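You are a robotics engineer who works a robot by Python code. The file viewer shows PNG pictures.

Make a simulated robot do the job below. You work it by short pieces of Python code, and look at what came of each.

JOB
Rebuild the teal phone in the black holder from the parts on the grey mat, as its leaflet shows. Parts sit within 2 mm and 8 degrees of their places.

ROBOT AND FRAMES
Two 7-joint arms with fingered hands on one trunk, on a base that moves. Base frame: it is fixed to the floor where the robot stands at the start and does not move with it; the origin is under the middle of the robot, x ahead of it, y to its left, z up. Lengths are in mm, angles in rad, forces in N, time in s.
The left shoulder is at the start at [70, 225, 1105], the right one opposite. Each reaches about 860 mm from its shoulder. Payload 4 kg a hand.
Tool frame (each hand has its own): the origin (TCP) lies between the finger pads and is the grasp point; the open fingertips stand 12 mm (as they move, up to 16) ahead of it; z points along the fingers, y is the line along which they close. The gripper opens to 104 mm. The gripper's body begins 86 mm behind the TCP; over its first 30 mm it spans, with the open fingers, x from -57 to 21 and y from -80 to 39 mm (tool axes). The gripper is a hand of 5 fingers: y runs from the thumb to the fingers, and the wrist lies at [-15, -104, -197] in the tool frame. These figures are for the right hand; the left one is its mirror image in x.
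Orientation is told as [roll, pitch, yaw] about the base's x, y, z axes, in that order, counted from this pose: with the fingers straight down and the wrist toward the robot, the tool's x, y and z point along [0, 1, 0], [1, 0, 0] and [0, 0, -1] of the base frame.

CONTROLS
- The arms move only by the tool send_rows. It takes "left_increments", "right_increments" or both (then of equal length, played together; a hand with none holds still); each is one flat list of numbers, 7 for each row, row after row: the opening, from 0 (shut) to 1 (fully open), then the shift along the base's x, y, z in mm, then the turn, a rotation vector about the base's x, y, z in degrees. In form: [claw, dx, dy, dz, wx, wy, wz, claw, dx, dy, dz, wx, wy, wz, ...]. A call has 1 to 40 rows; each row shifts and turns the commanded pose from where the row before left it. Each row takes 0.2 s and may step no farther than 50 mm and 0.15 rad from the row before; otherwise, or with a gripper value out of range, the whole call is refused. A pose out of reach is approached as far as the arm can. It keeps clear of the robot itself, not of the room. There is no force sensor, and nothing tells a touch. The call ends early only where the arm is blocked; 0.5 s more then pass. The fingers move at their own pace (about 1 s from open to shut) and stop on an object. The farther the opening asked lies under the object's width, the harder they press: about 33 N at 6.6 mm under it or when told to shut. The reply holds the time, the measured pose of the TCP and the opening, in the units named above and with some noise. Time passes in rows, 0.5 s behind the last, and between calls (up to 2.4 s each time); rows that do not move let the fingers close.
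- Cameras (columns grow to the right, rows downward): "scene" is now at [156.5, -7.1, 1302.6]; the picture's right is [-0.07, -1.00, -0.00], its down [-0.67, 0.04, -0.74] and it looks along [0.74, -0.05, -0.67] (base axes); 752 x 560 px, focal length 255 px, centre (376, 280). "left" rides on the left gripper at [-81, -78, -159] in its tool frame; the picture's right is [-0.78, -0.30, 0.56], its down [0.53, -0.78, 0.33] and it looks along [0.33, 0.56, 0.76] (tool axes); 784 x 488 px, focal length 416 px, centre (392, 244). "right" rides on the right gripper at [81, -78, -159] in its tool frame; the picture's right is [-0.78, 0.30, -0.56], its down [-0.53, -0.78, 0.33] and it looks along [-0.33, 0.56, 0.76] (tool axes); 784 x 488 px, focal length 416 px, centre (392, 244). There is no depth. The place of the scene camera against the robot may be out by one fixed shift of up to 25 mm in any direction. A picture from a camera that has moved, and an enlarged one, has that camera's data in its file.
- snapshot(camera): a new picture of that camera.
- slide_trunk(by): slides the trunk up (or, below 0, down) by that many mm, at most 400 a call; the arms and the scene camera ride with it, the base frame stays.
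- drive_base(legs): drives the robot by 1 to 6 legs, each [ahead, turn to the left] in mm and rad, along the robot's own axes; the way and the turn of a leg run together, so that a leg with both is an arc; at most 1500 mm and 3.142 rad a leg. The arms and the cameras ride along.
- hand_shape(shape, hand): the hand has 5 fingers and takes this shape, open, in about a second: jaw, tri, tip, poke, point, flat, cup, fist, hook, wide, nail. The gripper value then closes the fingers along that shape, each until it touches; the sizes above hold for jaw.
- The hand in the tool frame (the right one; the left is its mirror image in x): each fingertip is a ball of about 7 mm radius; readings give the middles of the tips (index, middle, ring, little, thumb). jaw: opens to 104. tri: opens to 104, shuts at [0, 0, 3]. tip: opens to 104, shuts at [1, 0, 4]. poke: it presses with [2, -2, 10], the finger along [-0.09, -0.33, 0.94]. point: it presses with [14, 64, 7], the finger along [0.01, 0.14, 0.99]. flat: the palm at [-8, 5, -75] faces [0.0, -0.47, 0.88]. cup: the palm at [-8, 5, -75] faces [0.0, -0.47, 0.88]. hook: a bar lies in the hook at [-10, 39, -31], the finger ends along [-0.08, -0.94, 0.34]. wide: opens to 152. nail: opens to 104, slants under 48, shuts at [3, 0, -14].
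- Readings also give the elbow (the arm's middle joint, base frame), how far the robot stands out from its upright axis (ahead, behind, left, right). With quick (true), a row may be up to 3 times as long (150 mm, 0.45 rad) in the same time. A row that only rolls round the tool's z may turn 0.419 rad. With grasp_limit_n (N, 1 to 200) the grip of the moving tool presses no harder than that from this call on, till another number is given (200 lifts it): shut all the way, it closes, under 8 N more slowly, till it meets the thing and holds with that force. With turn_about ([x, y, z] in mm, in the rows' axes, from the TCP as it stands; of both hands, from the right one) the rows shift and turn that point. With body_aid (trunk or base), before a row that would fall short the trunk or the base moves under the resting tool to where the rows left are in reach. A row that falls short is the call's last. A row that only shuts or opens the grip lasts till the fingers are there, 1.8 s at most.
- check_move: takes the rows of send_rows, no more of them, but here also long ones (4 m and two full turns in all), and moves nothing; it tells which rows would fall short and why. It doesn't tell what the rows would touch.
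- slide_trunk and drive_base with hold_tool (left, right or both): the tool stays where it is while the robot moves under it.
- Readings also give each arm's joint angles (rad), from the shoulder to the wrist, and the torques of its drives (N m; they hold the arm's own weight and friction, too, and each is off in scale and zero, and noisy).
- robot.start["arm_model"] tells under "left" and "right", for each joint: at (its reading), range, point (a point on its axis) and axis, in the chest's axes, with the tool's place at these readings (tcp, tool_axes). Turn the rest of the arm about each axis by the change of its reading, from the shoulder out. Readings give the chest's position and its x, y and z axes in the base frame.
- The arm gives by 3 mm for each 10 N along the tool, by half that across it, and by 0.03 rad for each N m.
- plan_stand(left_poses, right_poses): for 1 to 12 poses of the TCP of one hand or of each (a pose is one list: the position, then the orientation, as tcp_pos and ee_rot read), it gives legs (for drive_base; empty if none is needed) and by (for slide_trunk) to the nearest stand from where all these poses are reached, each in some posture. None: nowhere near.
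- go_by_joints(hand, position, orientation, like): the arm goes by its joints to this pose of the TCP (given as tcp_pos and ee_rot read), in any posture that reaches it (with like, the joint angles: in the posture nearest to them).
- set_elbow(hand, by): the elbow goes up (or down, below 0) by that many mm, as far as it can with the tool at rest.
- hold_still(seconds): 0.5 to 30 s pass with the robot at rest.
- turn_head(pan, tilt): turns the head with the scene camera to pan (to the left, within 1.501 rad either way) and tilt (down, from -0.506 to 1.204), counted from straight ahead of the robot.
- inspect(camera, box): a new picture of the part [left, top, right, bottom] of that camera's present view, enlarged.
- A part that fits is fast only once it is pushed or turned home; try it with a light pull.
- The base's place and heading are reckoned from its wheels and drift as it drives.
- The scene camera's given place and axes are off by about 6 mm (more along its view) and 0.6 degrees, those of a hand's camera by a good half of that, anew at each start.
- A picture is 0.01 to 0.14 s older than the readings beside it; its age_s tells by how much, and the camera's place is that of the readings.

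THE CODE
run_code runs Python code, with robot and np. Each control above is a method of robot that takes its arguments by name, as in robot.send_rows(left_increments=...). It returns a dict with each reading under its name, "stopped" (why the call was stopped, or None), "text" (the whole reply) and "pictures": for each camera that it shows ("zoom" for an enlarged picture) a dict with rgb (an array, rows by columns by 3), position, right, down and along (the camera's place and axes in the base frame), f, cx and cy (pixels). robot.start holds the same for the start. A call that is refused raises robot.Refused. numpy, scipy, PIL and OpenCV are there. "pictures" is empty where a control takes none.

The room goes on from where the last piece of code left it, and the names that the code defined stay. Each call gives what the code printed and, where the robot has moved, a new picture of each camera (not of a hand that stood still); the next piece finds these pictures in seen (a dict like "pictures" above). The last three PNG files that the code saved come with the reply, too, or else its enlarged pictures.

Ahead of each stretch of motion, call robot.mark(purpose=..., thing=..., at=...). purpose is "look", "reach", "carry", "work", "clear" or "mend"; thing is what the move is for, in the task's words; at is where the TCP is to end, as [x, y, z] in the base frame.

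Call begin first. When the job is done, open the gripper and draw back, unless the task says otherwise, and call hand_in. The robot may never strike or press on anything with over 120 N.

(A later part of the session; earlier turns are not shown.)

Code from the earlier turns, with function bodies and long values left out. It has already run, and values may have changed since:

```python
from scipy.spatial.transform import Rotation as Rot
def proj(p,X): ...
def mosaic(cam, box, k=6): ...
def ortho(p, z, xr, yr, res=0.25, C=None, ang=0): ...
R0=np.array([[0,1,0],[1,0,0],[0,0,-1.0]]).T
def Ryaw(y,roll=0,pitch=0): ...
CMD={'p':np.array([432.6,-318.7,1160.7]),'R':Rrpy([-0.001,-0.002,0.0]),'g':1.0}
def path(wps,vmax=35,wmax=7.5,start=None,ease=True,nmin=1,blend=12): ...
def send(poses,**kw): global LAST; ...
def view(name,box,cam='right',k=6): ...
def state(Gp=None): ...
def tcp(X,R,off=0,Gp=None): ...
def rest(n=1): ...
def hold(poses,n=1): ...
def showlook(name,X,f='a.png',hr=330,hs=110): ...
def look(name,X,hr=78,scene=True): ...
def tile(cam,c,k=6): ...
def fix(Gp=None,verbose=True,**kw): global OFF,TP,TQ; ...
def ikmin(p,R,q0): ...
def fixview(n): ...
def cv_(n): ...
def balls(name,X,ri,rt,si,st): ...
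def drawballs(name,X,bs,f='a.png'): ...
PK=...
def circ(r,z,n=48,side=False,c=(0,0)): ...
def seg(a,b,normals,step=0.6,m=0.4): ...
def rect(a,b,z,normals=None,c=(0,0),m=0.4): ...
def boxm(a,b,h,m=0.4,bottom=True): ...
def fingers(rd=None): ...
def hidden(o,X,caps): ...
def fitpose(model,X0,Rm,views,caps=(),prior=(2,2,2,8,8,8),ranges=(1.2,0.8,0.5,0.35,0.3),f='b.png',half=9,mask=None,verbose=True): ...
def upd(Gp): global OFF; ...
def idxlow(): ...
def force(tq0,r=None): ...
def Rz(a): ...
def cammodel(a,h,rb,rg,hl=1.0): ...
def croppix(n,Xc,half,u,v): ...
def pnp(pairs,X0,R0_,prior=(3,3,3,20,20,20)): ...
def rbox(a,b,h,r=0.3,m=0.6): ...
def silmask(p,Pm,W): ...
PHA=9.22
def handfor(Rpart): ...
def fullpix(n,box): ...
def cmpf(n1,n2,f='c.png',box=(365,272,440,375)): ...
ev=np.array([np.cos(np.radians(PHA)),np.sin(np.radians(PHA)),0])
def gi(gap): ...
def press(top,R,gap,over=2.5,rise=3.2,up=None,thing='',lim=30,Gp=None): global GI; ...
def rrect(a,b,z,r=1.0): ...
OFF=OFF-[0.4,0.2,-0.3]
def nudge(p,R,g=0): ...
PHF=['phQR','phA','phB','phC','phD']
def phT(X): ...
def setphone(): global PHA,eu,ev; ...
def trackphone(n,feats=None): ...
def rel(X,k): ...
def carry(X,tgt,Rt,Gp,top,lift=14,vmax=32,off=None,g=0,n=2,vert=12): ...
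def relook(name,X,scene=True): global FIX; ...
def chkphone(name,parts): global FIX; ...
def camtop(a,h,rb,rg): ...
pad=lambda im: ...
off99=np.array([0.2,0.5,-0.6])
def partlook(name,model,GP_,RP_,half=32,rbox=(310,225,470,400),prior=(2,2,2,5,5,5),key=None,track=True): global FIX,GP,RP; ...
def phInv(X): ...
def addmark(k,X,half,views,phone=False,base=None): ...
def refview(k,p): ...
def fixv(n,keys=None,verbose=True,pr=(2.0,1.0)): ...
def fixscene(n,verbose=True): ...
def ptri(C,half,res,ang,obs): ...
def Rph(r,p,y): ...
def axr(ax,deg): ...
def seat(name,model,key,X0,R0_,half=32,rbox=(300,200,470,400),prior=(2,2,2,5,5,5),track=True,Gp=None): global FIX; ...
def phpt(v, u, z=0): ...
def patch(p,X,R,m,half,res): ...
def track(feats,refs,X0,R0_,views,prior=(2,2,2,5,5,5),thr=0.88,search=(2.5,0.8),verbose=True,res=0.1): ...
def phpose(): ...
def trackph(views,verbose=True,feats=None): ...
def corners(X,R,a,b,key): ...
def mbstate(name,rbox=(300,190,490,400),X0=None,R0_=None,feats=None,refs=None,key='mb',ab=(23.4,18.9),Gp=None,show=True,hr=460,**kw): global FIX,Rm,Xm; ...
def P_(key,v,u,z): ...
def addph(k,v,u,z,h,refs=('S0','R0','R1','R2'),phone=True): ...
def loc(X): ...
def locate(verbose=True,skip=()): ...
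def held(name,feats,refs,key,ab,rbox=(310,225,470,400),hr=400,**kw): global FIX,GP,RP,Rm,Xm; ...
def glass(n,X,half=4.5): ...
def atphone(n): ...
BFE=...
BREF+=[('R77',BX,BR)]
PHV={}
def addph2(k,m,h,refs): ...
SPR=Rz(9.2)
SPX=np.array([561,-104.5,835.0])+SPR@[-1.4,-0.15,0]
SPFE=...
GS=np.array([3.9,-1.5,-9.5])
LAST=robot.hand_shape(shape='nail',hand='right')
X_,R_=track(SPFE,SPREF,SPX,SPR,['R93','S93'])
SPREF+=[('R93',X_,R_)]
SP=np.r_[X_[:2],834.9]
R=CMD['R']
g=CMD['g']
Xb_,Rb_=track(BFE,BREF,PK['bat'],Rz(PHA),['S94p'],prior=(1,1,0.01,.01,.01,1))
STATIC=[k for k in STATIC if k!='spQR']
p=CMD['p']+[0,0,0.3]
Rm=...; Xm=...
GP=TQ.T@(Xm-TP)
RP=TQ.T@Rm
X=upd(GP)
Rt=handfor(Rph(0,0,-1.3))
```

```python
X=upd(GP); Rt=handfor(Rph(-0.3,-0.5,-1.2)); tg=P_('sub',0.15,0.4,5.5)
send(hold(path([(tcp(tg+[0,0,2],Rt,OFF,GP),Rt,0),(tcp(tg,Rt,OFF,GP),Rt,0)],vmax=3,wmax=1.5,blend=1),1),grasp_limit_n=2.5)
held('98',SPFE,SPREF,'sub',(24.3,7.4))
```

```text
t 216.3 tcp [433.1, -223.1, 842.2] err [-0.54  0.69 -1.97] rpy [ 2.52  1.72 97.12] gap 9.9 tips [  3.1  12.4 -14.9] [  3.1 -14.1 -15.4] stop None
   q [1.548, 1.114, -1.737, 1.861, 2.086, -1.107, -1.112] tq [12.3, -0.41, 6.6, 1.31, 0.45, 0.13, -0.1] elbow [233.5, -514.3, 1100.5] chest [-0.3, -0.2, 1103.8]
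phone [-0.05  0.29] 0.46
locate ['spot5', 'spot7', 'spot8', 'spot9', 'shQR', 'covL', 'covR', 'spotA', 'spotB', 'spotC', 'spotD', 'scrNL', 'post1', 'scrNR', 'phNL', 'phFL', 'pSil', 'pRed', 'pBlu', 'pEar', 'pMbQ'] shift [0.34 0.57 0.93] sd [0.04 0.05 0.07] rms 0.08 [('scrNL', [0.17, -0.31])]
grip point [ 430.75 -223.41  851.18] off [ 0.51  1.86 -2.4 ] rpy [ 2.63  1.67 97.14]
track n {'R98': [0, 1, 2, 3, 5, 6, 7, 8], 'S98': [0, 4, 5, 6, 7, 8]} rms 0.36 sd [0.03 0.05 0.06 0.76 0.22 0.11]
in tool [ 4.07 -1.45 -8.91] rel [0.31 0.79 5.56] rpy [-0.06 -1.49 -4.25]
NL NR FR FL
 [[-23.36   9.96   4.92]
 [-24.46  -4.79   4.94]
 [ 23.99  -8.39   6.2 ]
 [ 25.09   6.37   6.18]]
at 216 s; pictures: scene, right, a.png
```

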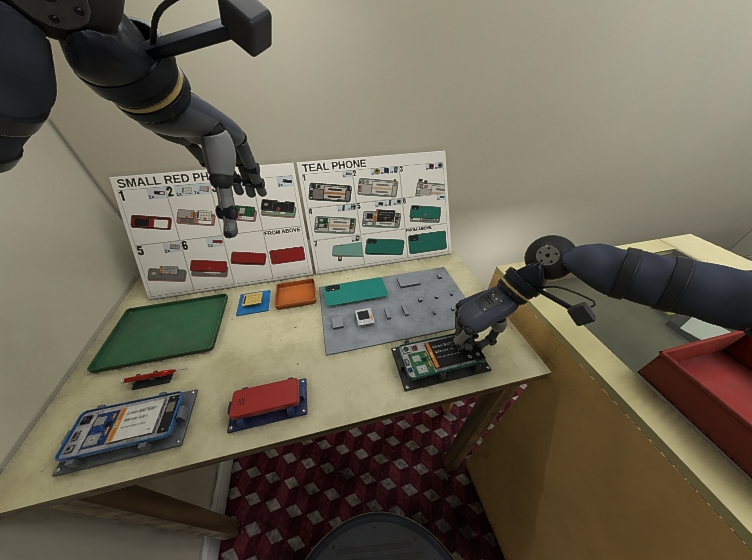

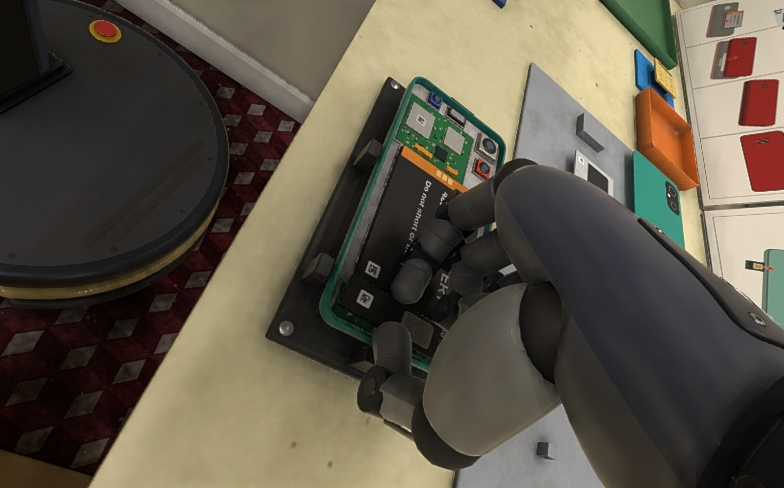

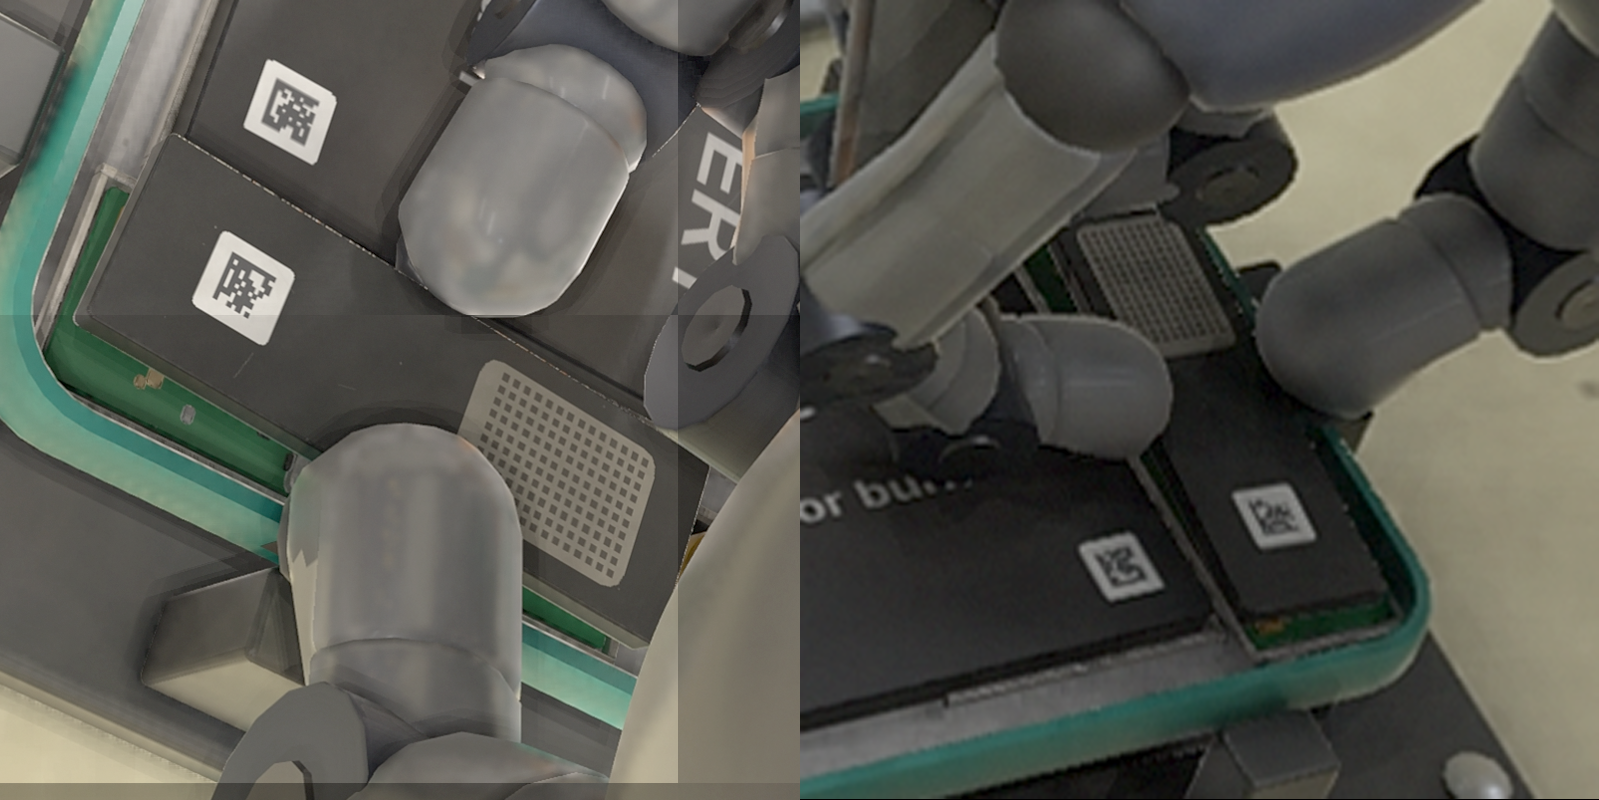

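```python
import inspect
held('99',SPFE,SPREF,'sub',(24.3,7.4))
print(LAST['text'])
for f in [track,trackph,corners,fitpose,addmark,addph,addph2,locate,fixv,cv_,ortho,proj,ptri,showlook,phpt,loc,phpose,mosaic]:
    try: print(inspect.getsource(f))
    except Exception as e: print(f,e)
```

```text
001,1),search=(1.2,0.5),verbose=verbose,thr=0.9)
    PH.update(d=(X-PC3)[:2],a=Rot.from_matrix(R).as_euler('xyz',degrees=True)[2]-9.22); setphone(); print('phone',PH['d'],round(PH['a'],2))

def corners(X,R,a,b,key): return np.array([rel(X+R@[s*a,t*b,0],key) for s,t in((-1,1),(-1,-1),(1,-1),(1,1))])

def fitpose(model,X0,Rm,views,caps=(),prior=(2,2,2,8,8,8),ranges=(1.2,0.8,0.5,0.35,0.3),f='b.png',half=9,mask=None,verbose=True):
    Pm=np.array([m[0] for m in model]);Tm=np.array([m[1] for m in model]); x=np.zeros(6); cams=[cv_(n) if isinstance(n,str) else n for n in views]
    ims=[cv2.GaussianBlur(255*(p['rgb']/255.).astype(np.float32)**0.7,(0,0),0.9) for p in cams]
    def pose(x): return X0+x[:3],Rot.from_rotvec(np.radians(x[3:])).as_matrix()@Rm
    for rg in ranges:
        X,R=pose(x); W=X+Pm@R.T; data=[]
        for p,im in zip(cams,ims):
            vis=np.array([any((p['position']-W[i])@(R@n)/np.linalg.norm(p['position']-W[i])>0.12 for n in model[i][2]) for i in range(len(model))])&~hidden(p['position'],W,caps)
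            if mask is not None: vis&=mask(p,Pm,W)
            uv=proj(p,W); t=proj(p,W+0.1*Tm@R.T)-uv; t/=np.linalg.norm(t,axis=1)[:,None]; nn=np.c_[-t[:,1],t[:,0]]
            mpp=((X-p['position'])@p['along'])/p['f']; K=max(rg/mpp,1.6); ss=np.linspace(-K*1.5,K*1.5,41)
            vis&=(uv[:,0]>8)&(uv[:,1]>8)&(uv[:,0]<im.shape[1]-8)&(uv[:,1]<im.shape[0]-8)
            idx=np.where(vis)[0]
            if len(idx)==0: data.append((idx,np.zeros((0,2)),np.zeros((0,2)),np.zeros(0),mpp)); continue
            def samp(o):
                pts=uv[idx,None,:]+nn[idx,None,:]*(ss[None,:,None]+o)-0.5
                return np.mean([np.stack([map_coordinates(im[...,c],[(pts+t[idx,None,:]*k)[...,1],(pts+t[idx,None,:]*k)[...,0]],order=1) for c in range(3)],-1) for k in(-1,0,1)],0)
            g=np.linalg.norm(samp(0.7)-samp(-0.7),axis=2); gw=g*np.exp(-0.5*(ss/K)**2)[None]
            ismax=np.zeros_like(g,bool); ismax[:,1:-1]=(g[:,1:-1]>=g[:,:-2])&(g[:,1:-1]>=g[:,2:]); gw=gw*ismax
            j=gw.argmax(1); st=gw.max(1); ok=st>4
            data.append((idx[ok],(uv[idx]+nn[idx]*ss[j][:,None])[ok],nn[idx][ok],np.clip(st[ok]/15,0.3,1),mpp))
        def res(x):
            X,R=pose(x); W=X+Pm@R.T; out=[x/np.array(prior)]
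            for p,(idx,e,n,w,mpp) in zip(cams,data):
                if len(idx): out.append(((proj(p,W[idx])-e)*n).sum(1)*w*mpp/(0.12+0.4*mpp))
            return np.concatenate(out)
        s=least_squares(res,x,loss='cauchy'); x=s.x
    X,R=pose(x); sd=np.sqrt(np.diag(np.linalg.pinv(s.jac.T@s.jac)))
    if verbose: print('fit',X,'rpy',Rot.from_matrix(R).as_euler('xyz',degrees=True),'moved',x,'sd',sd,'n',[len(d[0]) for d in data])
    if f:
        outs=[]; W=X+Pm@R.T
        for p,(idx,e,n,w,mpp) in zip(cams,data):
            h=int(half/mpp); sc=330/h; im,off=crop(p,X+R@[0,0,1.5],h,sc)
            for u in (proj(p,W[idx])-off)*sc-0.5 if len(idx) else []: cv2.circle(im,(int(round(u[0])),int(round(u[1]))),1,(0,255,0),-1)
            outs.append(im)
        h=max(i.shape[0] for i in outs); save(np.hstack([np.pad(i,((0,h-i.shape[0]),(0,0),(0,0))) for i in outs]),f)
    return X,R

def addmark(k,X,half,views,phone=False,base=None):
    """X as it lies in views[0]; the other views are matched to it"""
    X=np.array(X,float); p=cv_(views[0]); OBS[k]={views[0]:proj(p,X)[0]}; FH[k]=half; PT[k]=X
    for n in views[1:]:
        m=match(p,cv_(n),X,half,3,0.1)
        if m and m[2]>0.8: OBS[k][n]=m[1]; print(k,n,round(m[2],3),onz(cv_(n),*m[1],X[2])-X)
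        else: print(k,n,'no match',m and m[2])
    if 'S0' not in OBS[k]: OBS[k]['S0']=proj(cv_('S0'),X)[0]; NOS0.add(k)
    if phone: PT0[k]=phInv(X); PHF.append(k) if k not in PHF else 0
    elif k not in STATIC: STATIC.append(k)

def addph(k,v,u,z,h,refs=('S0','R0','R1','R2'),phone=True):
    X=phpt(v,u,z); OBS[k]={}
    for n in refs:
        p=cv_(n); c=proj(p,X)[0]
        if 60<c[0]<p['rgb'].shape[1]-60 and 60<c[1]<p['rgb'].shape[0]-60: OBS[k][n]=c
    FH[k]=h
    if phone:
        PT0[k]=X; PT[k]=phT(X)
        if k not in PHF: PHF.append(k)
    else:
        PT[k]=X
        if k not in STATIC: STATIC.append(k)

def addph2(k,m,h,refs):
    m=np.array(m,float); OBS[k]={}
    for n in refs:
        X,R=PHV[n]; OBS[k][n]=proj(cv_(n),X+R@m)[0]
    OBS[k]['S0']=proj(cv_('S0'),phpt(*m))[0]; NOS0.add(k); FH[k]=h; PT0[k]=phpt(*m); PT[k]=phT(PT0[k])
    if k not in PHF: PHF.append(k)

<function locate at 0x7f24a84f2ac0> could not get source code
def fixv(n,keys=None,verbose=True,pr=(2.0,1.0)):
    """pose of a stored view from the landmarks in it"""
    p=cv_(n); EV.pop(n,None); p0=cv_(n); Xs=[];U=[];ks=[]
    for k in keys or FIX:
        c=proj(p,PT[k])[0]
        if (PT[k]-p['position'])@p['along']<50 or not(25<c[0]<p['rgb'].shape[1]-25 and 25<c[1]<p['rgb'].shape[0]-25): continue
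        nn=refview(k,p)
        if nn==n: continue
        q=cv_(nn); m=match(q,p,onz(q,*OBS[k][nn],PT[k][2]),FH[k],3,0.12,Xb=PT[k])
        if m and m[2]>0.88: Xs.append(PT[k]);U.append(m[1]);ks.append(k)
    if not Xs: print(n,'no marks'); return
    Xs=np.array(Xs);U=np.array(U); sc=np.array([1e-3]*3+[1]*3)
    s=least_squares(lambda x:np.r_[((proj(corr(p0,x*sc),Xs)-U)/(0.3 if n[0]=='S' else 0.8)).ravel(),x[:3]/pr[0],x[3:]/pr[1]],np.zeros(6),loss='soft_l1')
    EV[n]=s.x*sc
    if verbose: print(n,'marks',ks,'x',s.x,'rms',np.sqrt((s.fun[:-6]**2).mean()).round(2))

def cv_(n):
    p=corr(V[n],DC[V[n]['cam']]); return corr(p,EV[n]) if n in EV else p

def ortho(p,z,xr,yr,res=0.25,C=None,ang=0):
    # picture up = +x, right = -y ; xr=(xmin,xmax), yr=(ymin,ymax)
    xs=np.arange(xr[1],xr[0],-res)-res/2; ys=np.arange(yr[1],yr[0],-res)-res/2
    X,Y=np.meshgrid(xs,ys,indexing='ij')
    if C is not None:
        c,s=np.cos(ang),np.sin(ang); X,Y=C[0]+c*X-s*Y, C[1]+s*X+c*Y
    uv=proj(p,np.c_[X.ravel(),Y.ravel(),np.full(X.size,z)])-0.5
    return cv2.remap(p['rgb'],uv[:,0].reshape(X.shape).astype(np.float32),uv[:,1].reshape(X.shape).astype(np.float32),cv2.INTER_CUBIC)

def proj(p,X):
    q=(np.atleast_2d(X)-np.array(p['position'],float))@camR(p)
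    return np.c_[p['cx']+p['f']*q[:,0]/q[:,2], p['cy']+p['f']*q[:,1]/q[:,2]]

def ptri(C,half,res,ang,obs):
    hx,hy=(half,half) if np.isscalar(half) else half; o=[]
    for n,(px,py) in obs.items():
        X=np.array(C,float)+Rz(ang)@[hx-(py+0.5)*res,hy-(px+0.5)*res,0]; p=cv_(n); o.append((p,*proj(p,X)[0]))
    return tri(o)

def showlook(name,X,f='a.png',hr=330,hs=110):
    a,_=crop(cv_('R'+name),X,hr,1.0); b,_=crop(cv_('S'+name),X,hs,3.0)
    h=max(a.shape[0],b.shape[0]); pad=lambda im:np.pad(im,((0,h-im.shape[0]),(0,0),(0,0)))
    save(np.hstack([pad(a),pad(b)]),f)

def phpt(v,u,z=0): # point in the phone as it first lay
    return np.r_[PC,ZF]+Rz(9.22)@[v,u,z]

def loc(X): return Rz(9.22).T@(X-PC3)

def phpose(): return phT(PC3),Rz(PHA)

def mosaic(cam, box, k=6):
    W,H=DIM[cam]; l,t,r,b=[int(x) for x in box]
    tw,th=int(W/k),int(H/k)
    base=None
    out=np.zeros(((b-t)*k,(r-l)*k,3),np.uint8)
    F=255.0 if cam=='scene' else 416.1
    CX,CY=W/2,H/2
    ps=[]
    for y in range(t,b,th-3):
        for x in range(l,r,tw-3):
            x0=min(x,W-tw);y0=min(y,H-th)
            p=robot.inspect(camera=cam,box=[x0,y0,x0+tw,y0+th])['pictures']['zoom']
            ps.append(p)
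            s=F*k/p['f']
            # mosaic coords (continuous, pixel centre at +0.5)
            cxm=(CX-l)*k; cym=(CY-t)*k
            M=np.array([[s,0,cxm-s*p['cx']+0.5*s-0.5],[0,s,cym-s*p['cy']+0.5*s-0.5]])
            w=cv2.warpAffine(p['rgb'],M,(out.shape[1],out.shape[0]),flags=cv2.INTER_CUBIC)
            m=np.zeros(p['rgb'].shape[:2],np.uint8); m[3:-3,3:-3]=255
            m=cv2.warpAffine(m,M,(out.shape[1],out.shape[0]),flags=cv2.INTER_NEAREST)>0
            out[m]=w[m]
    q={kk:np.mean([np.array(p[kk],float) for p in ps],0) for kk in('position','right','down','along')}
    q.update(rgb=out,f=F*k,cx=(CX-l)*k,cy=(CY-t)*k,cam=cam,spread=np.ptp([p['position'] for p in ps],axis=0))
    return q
at 216 s; pictures: a.png
```

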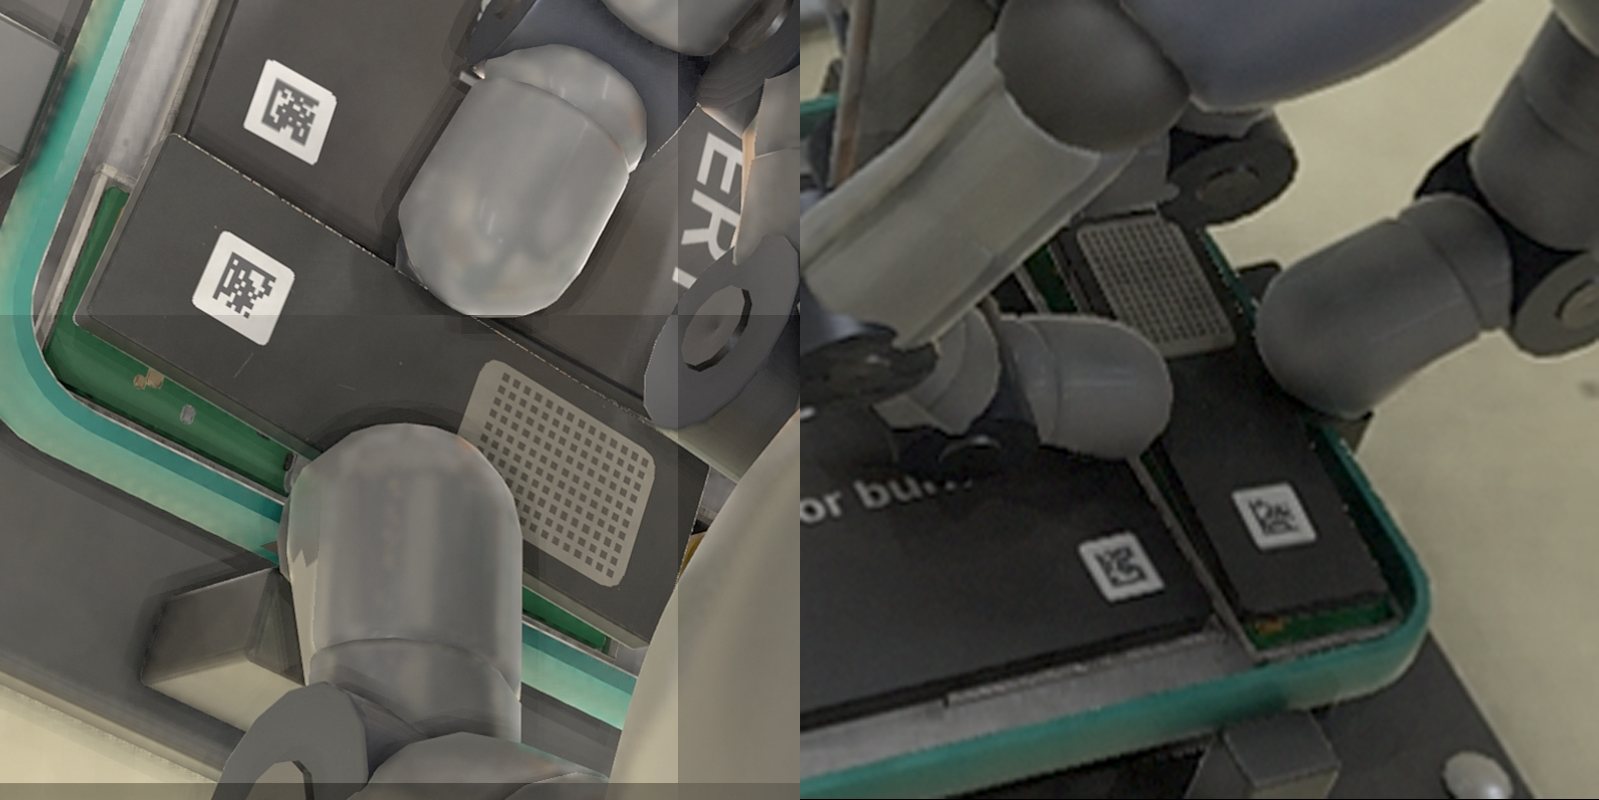

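```python
print(rel(Xm,'sub'),Rot.from_matrix(Rz(PHA).T@Rm).as_euler('xyz',degrees=True),GP,OFF,PHA)
print(corners(Xm,Rm,24.3,7.4,'sub'))
print(LAST['text'])
print({k:loc(phInv(v)) for k,v in PK.items()})
```

```text
[0.31 0.78 5.57] [-0.02 -1.5  -4.27] [ 4.07 -1.46 -8.92] [ 0.5   1.86 -2.4 ] 9.679602056191218
[[-23.36   9.97   4.93]
 [-24.46  -4.79   4.94]
 [ 23.99  -8.4    6.21]
 [ 25.09   6.36   6.2 ]]
time_s: 216.3
left_tcp_pos: [487.6, 146.4, 1141.0]
left_ee_rot: [0.0, 0.0, 0.001]
left_finger_gap: 103.5
left_shape: jaw
left_fingertips: [[-6.2, 57.6, 2.9], [10.9, 59.4, 4.2], [28.0, 59.7, -0.5], [43.7, 57.1, -19.0], [-0.4, -59.3, 1.8]]
left_joint angles: [1.752, 0.654, -0.988, 1.934, 1.311, -1.955, 1.121]
left_joint torques: [13.11, -0.06, 5.9, -1.24, -0.59, 0.54, 0.04]
left_elbow: [333.2, 413.2, 1161.5]
right_tcp_pos: [433.1, -223.1, 842.2]
right_ee_rot: [0.044, 0.03, 1.695]
right_finger_gap: 9.9
right_shape: nail
right_fingertips: [[3.1, 12.4, -14.9], [-8.5, -4.2, -52.8], [-24.8, -6.0, -61.0], [-37.6, -6.3, -67.0], [3.1, -14.1, -15.4]]
right_joint angles: [1.548, 1.114, -1.737, 1.861, 2.086, -1.107, -1.112]
right_joint torques: [12.3, -0.41, 6.6, 1.31, 0.45, 0.13, -0.1]
right_elbow: [233.5, -514.3, 1100.5]
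right joints allow a turn about the tool's z of: [3.316, -2.443]
trunk travel left (down, up): [-600.0, 340.0]
robot x, y, heading: [-2.8, -1.6, 0.002]
stands out: [564.0, 270.0, 489.0, 583.0]
chest position: [-0.3, -0.2, 1103.8]
chest axes: [[1.0, 0.0, -0.0001], [0.0, 1.0, 0.0001], [0.0001, -0.0001, 1.0]]
head pan, tilt: [-0.066, 0.733]
{'motor': array([ 25.65, -51.2 ,   0.  ]), 'silver': array([24.02, 82.64,  0.  ]), 'red': array([24.11, 63.64,  0.  ]), 'ear': array([-2.31, 88.99,  0.  ]), 'blue': array([-19.21,  88.49,   0.  ]), 'mb': array([-10.32,  63.04,   0.  ]), 'bat': array([-0.2,  0.2,  0. ]), 'sub': array([ -7.9 , -51.85,   0.  ])}
at 216 s; pictures: none, as the robot has not moved
```

```python
tgt=P_('sub',0.3,0.35,5.4); Rh=handfor(Rph(0,-0.5,-1.0)); X=upd(GP)
robot.mark(purpose="carry", thing="speaker", at=[float(x) for x in tcp(tgt,Rh,OFF,GP)])
ps=path([(tcp(tgt,Rh,OFF,GP),Rh,0)],vmax=4,wmax=2,ease=False,nmin=2)
print(len(ps)); send(hold(ps,1))
held('100',SPFE,SPREF,'sub',(24.3,7.4))
```

```text
2
t 217.0 tcp [433.4, -224.0, 842.2] err [-0.05  0.04 -1.73] rpy [  3.78   1.95 100.21] gap 9.9 tips [  3.1  12.4 -14.9] [  3.1 -14.1 -15.4] stop None
   q [1.545, 1.089, -1.73, 1.829, 2.105, -1.155, -1.159] tq [12.81, -0.34, 6.66, 1.02, 0.56, -0.07, -0.17] elbow [239.9, -507.2, 1099.7] chest [-0.2, -0.1, 1103.8]
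phone [-0.16  0.28] 0.42
locate ['spot5', 'spot7', 'spot8', 'spot9', 'shQR', 'covL', 'covR', 'spotA', 'spotB', 'spotC', 'spotD', 'scrNL', 'post1', 'post2', 'scrNR', 'phNL', 'phFL', 'pSil', 'pBlu', 'pEar', 'pMbQ'] shift [-1.23  1.02 -0.42] sd [0.04 0.06 0.08] rms 0.09 [('scrNL', [0.26, -0.39])]
grip point [ 430.95 -224.89  850.72] off [ 0.74  0.92 -2.42] rpy [  3.68   1.91 100.24]
track n {'R100': [0, 1, 2, 3, 5, 6, 7, 8], 'S100': [0, 4, 5, 6, 7, 8]} rms 0.41 sd [0.03 0.05 0.06 0.75 0.23 0.11]
in tool [ 4.07 -1.44 -8.9 ] rel [ 0.52 -0.61  5.35] rpy [-0.07 -0.55 -1.13]
NL NR FR FL
 [[-23.63   7.26   5.11]
 [-23.92  -7.54   5.13]
 [ 24.67  -8.49   5.59]
 [ 24.96   6.31   5.57]]
at 217 s; pictures: scene, right, a.png
```

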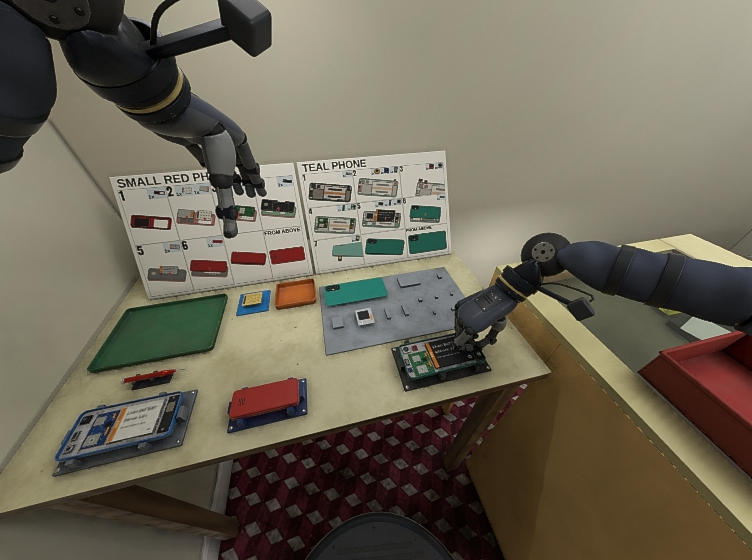

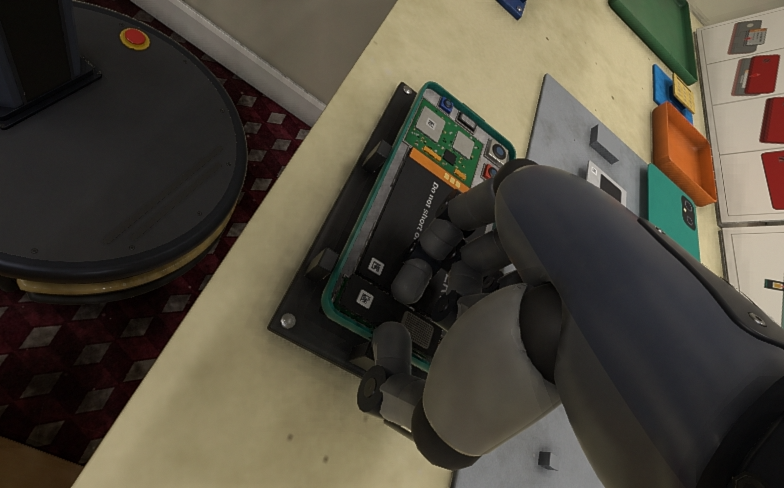

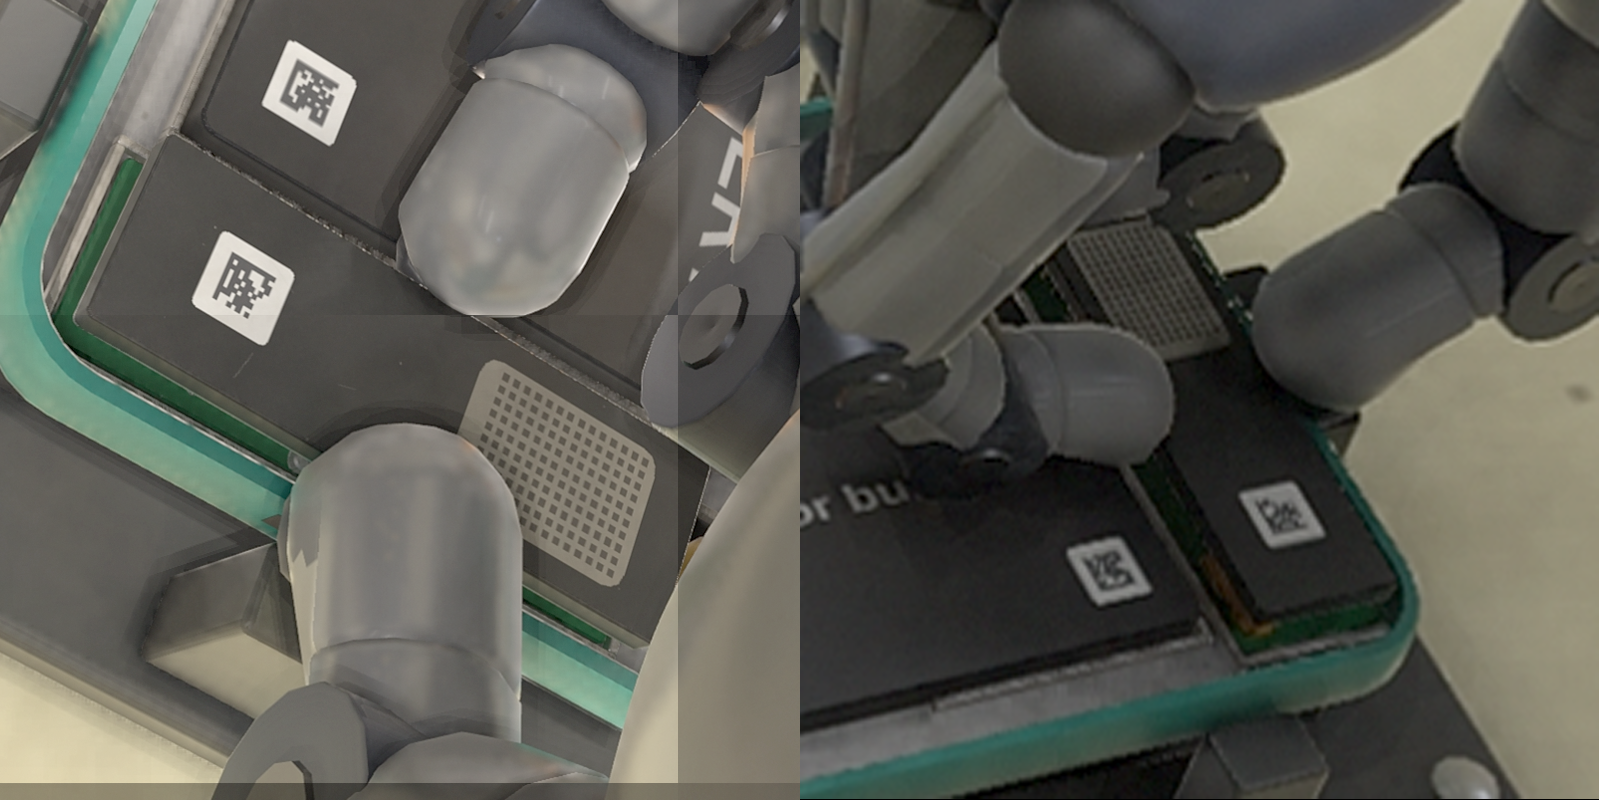

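```python
tgt=P_('sub',0.45,0.35,5.35); Rh=CMD['R']; X=upd(GP)
send(hold([(tcp(tgt,Rh,OFF,GP),Rh,0)],1))
held('101',SPFE,SPREF,'sub',(24.3,7.4))
```

```text
t 217.5 tcp [432.4, -224.7, 842.0] err [-0.82 -1.6  -1.93] rpy [  3.78   1.95 100.21] gap 9.9 tips [  3.1  12.4 -14.9] [  3.1 -14.1 -15.4] stop None
   q [1.545, 1.087, -1.73, 1.833, 2.103, -1.154, -1.155] tq [12.9, -0.45, 6.27, 1.3, 0.51, 0.04, -0.12] elbow [241.3, -506.6, 1096.4] chest [-0.3, -0.1, 1103.8]
phone [-0.14  0.27] 0.43
locate ['spot5', 'spot7', 'spot8', 'spot9', 'shQR', 'covL', 'covR', 'spotA', 'spotB', 'spotC', 'spotD', 'scrNL', 'post1', 'scrNR', 'phNL', 'phFL', 'pSil', 'pBlu', 'pEar', 'pMbQ'] shift [1.33 0.42 0.13] sd [0.04 0.06 0.07] rms 0.08 [('scrNL', [0.18, -0.3])]
grip point [ 430.12 -223.81  850.53] off [ 0.14  1.05 -2.58] rpy [  3.71   1.92 100.26]
track n {'R101': [0, 1, 2, 3, 5, 6, 7, 8], 'S101': [0, 4, 5, 6, 7, 8]} rms 0.35 sd [0.03 0.05 0.06 0.76 0.23 0.11]
in tool [ 4.05 -1.44 -8.88] rel [-0.13  0.59  5.18] rpy [-0.21 -0.55 -1.12]
NL NR FR FL
 [[-24.28   8.47   4.92]
 [-24.57  -6.33   4.97]
 [ 24.02  -7.28   5.43]
 [ 24.31   7.51   5.38]]
at 218 s; pictures: scene, a.png
```

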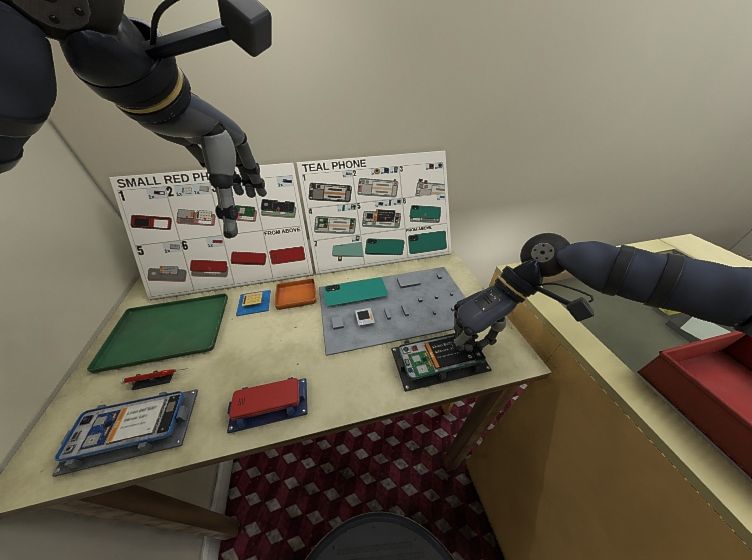

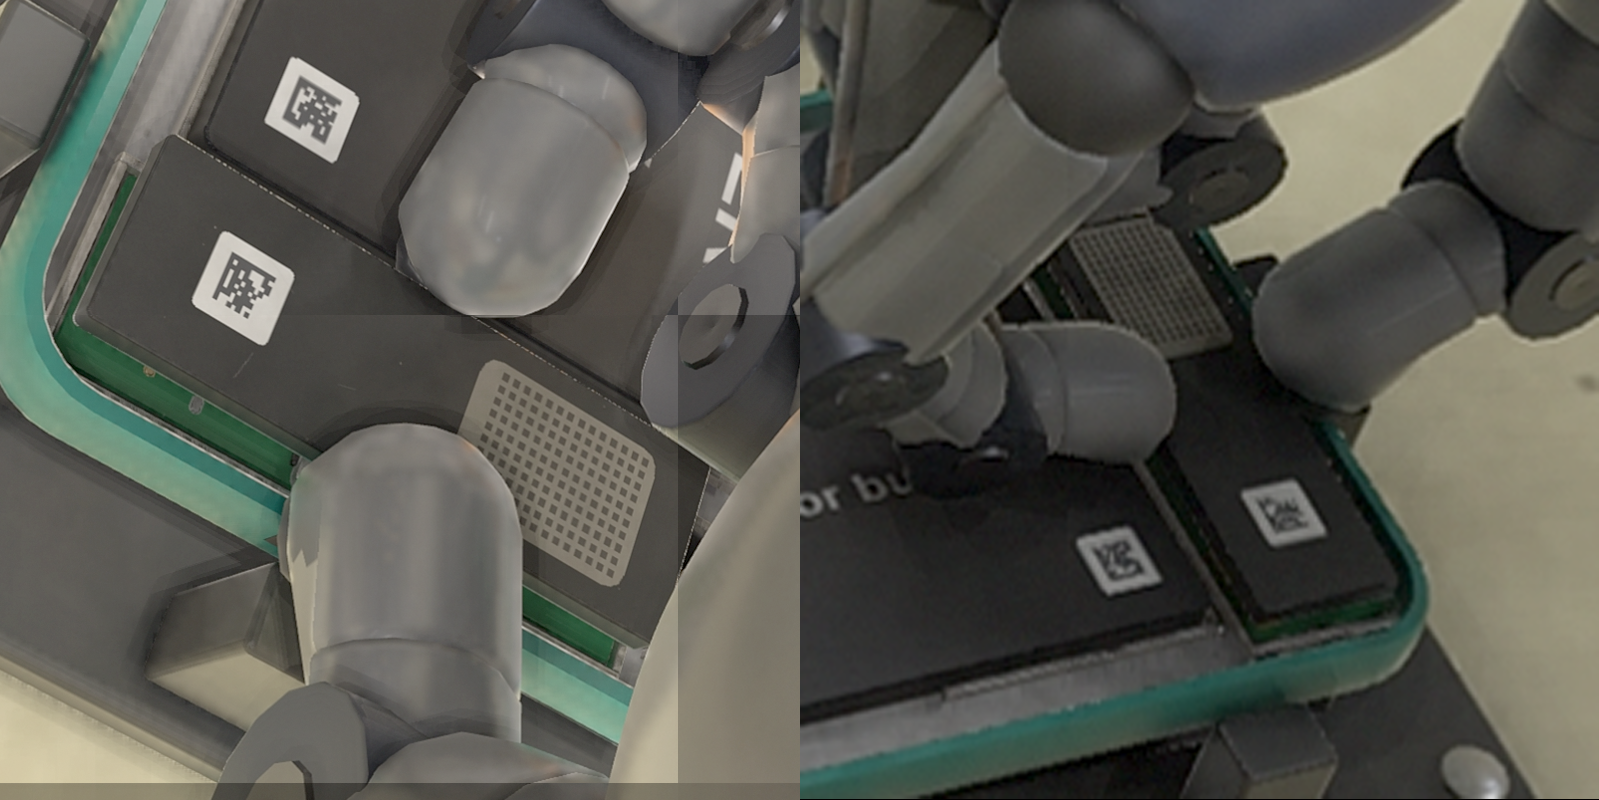

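```python
robot.mark(purpose="clear", thing="speaker", at=[float(x) for x in CMD['p']])
send([(CMD['p'],CMD['R'],17/104)]*2)
GI=gi(17)
mbstate('102',rbox=(310,225,470,400),X0=P_('sub',0,0,1.6),R0_=Rz(PHA),feats=SPFE,refs=SPREF,key='sub',ab=(24.3,7.4),hr=400)
```

```text
t 218.8 tcp [432.4, -224.8, 842.1] err [-0.82 -1.7  -1.83] rpy [  3.78   1.95 100.21] gap 16.7 tips [  2.1  15.7 -13.5] [  3.6 -15.6 -14.5] stop None
   q [1.545, 1.087, -1.73, 1.833, 2.103, -1.154, -1.155] tq [13.39, 0.05, 6.49, 1.2, 0.45, 0.03, -0.11] elbow [241.3, -506.6, 1096.4] chest [-0.3, -0.2, 1103.8]
phone [-0.13  0.3 ] 0.43
locate ['spot5', 'spot7', 'spot8', 'spot9', 'shQR', 'covL', 'covR', 'spotA', 'spotB', 'spotC', 'spotD', 'scrNL', 'post1', 'scrNR', 'phNL', 'phFL', 'pSil', 'pBlu', 'pEar', 'pMbQ'] shift [1.28 0.41 0.1 ] sd [0.04 0.05 0.07] rms 0.09 [('scrNL', [0.27, -0.39])]
grip point [ 427.23 -208.22  850.2 ] off [ 0.13  0.97 -2.5 ] rpy [  3.72   1.91 100.26]
hand point [-0.39 16.42  4.86]
track n {'R102': [0, 1, 2, 3, 5, 6, 7, 8], 'S102': [0, 3, 4, 5, 6, 7, 8]} rms 0.74 sd [0.03 0.04 0.06 0.73 0.23 0.11]
rel [0.26 0.28 3.13] rpy [ 0.25 -0.02  1.15]
NL NR FR FL
 [[-24.18   7.19   3.16]
 [-23.89  -7.61   3.09]
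 [ 24.7   -6.63   3.11]
 [ 24.41   8.16   3.17]]
at 219 s; pictures: scene, right, a.png
```

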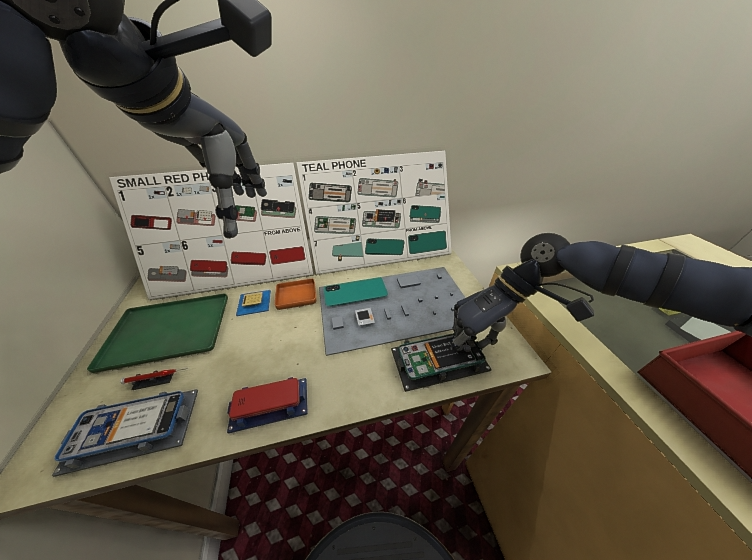

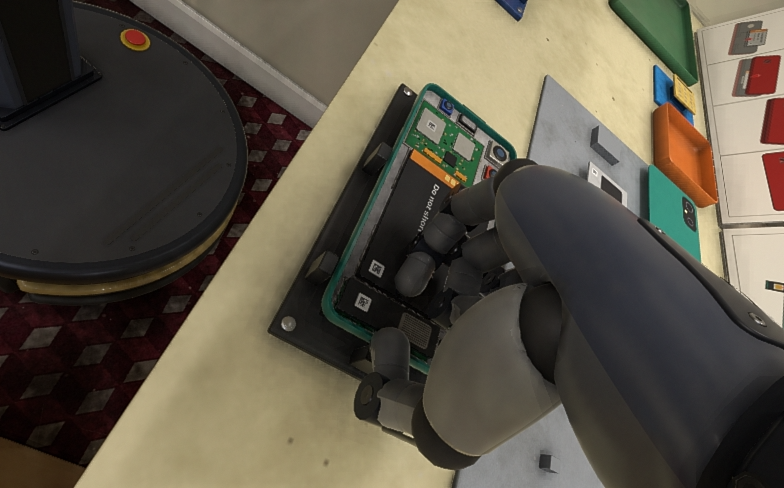

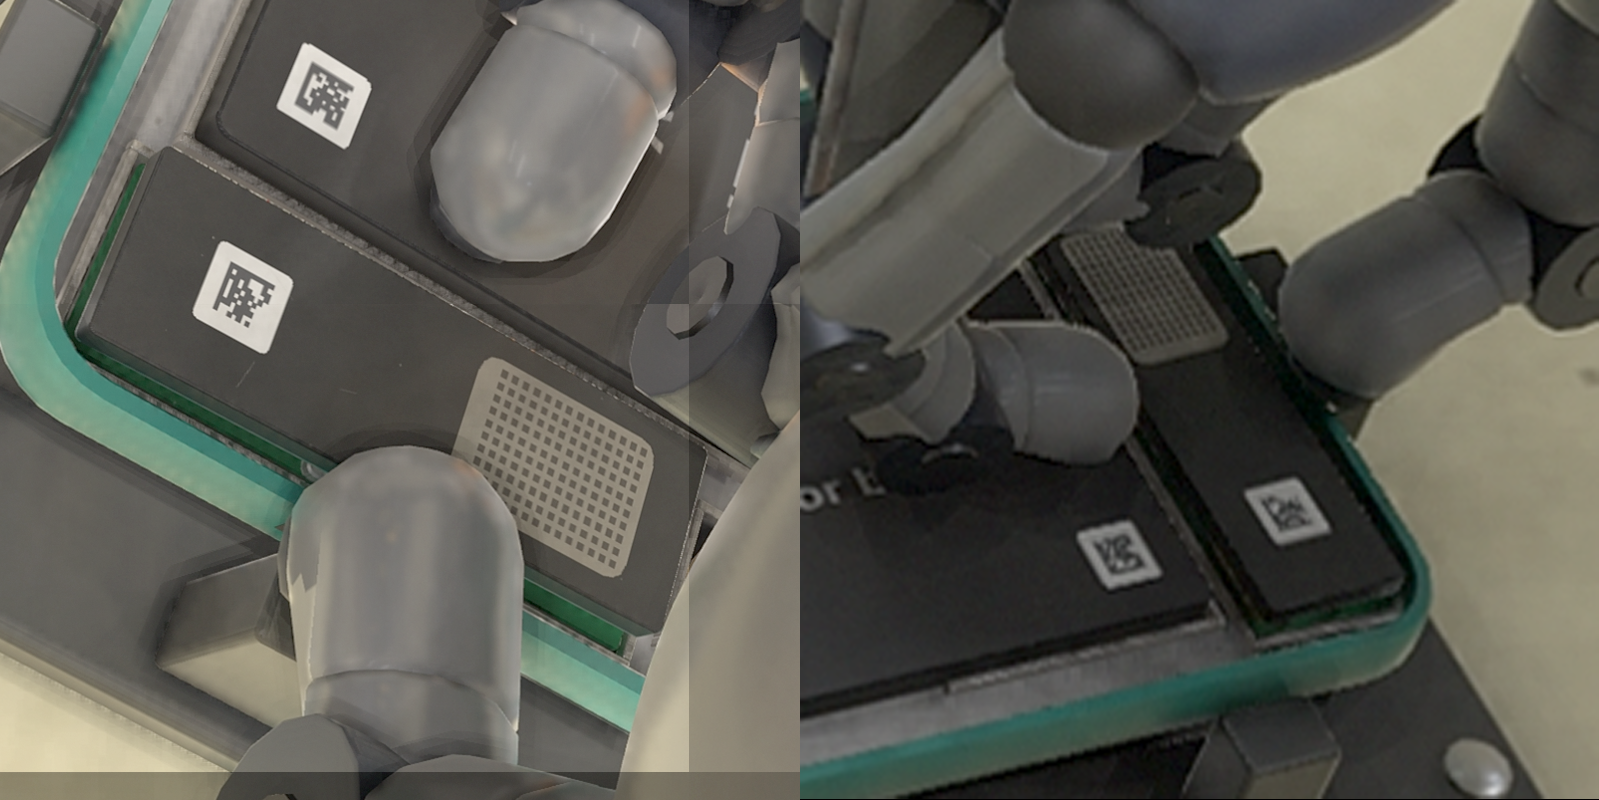

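```python
Rp_=Rot.from_matrix(Ryaw(99.7)).as_matrix() if False else None
Rh=axr(ev,0)@CMD['R']
print(np.degrees(Rot.from_matrix(Rh@R0.T).as_euler('xyz')))
# thumb's lowest point against the index tip's, in height
print('thumb - index height',(TQ@np.array([4.5,-13.3,-8.8]))[2]-(TQ@gi(17))[2])
X=press(P_('sub',0.0,0.0,4.3),Rh,17,over=4.0,rise=3.2,thing='speaker')
mbstate('103',rbox=(310,225,470,400),X0=P_('sub',0,0,2.0),R0_=Rz(PHA),feats=SPFE,refs=SPREF,key='sub',ab=(24.3,7.4),hr=400)
```

```text
[  3.63   1.84 100.35]
thumb - index height 0.7521683933112389
t 220.7 tcp [437.3, -238.1, 840.6] err [0.94 1.12 1.23] rpy [  3.55   1.78 100.21] gap 17.4 tips [  3.3  14.4 -15.7] [  1.8 -16.8 -14.6] stop None
   q [1.529, 1.108, -1.717, 1.798, 2.117, -1.182, -1.204] tq [10.56, 0.87, 4.71, 0.45, -0.31, -0.12, -0.29] elbow [235.2, -510.5, 1096.1] chest [-0.0, -0.1, 1104.4]
locate ['spot5', 'spot7', 'spot8', 'spot9', 'shQR', 'covL', 'covR', 'spotA', 'spotB', 'spotC', 'spotD', 'post1', 'post2', 'scrNR', 'phNL', 'phFL', 'pSil', 'pRed', 'pBlu', 'pEar', 'pMbQ'] shift [0.4  0.57 0.35] sd [0.04 0.06 0.07] rms 0.05 []
grip point [ 430.97 -223.37  848.91] off [0.74 1.93 0.77] rpy [  3.64   1.7  100.27]
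tip vs top [ 0.61  0.96 -0.73] force [-0.36  1.21  5.92]
phone [-0.12  0.27] 0.42
locate ['spot5', 'spot7', 'spot8', 'spot9', 'shQR', 'covL', 'covR', 'spotA', 'spotB', 'spotC', 'spotD', 'post1', 'post2', 'scrNR', 'phNL', 'phFL', 'pSil', 'pRed', 'pBlu', 'pEar', 'pMbQ'] shift [0.42 0.58 0.32] sd [0.04 0.06 0.07] rms 0.05 []
grip point [ 431.   -223.37  848.88] off [0.76 1.94 0.74] rpy [  3.64   1.7  100.28]
hand point [0.78 0.88 3.54]
track n {'R103': [0, 5, 6, 7, 8], 'S103': [0, 5, 6, 7, 8]} rms 0.33 sd [0.1  0.22 0.41 1.56 1.56 0.7 ]
rel [ 0.19 -0.12  1.82] rpy [0.1  0.13 0.91]
NL NR FR FL
 [[-24.22   6.89   1.89]
 [-23.99  -7.91   1.86]
 [ 24.61  -7.13   1.75]
 [ 24.37   7.67   1.77]]
at 221 s; pictures: scene, right, a.png
```

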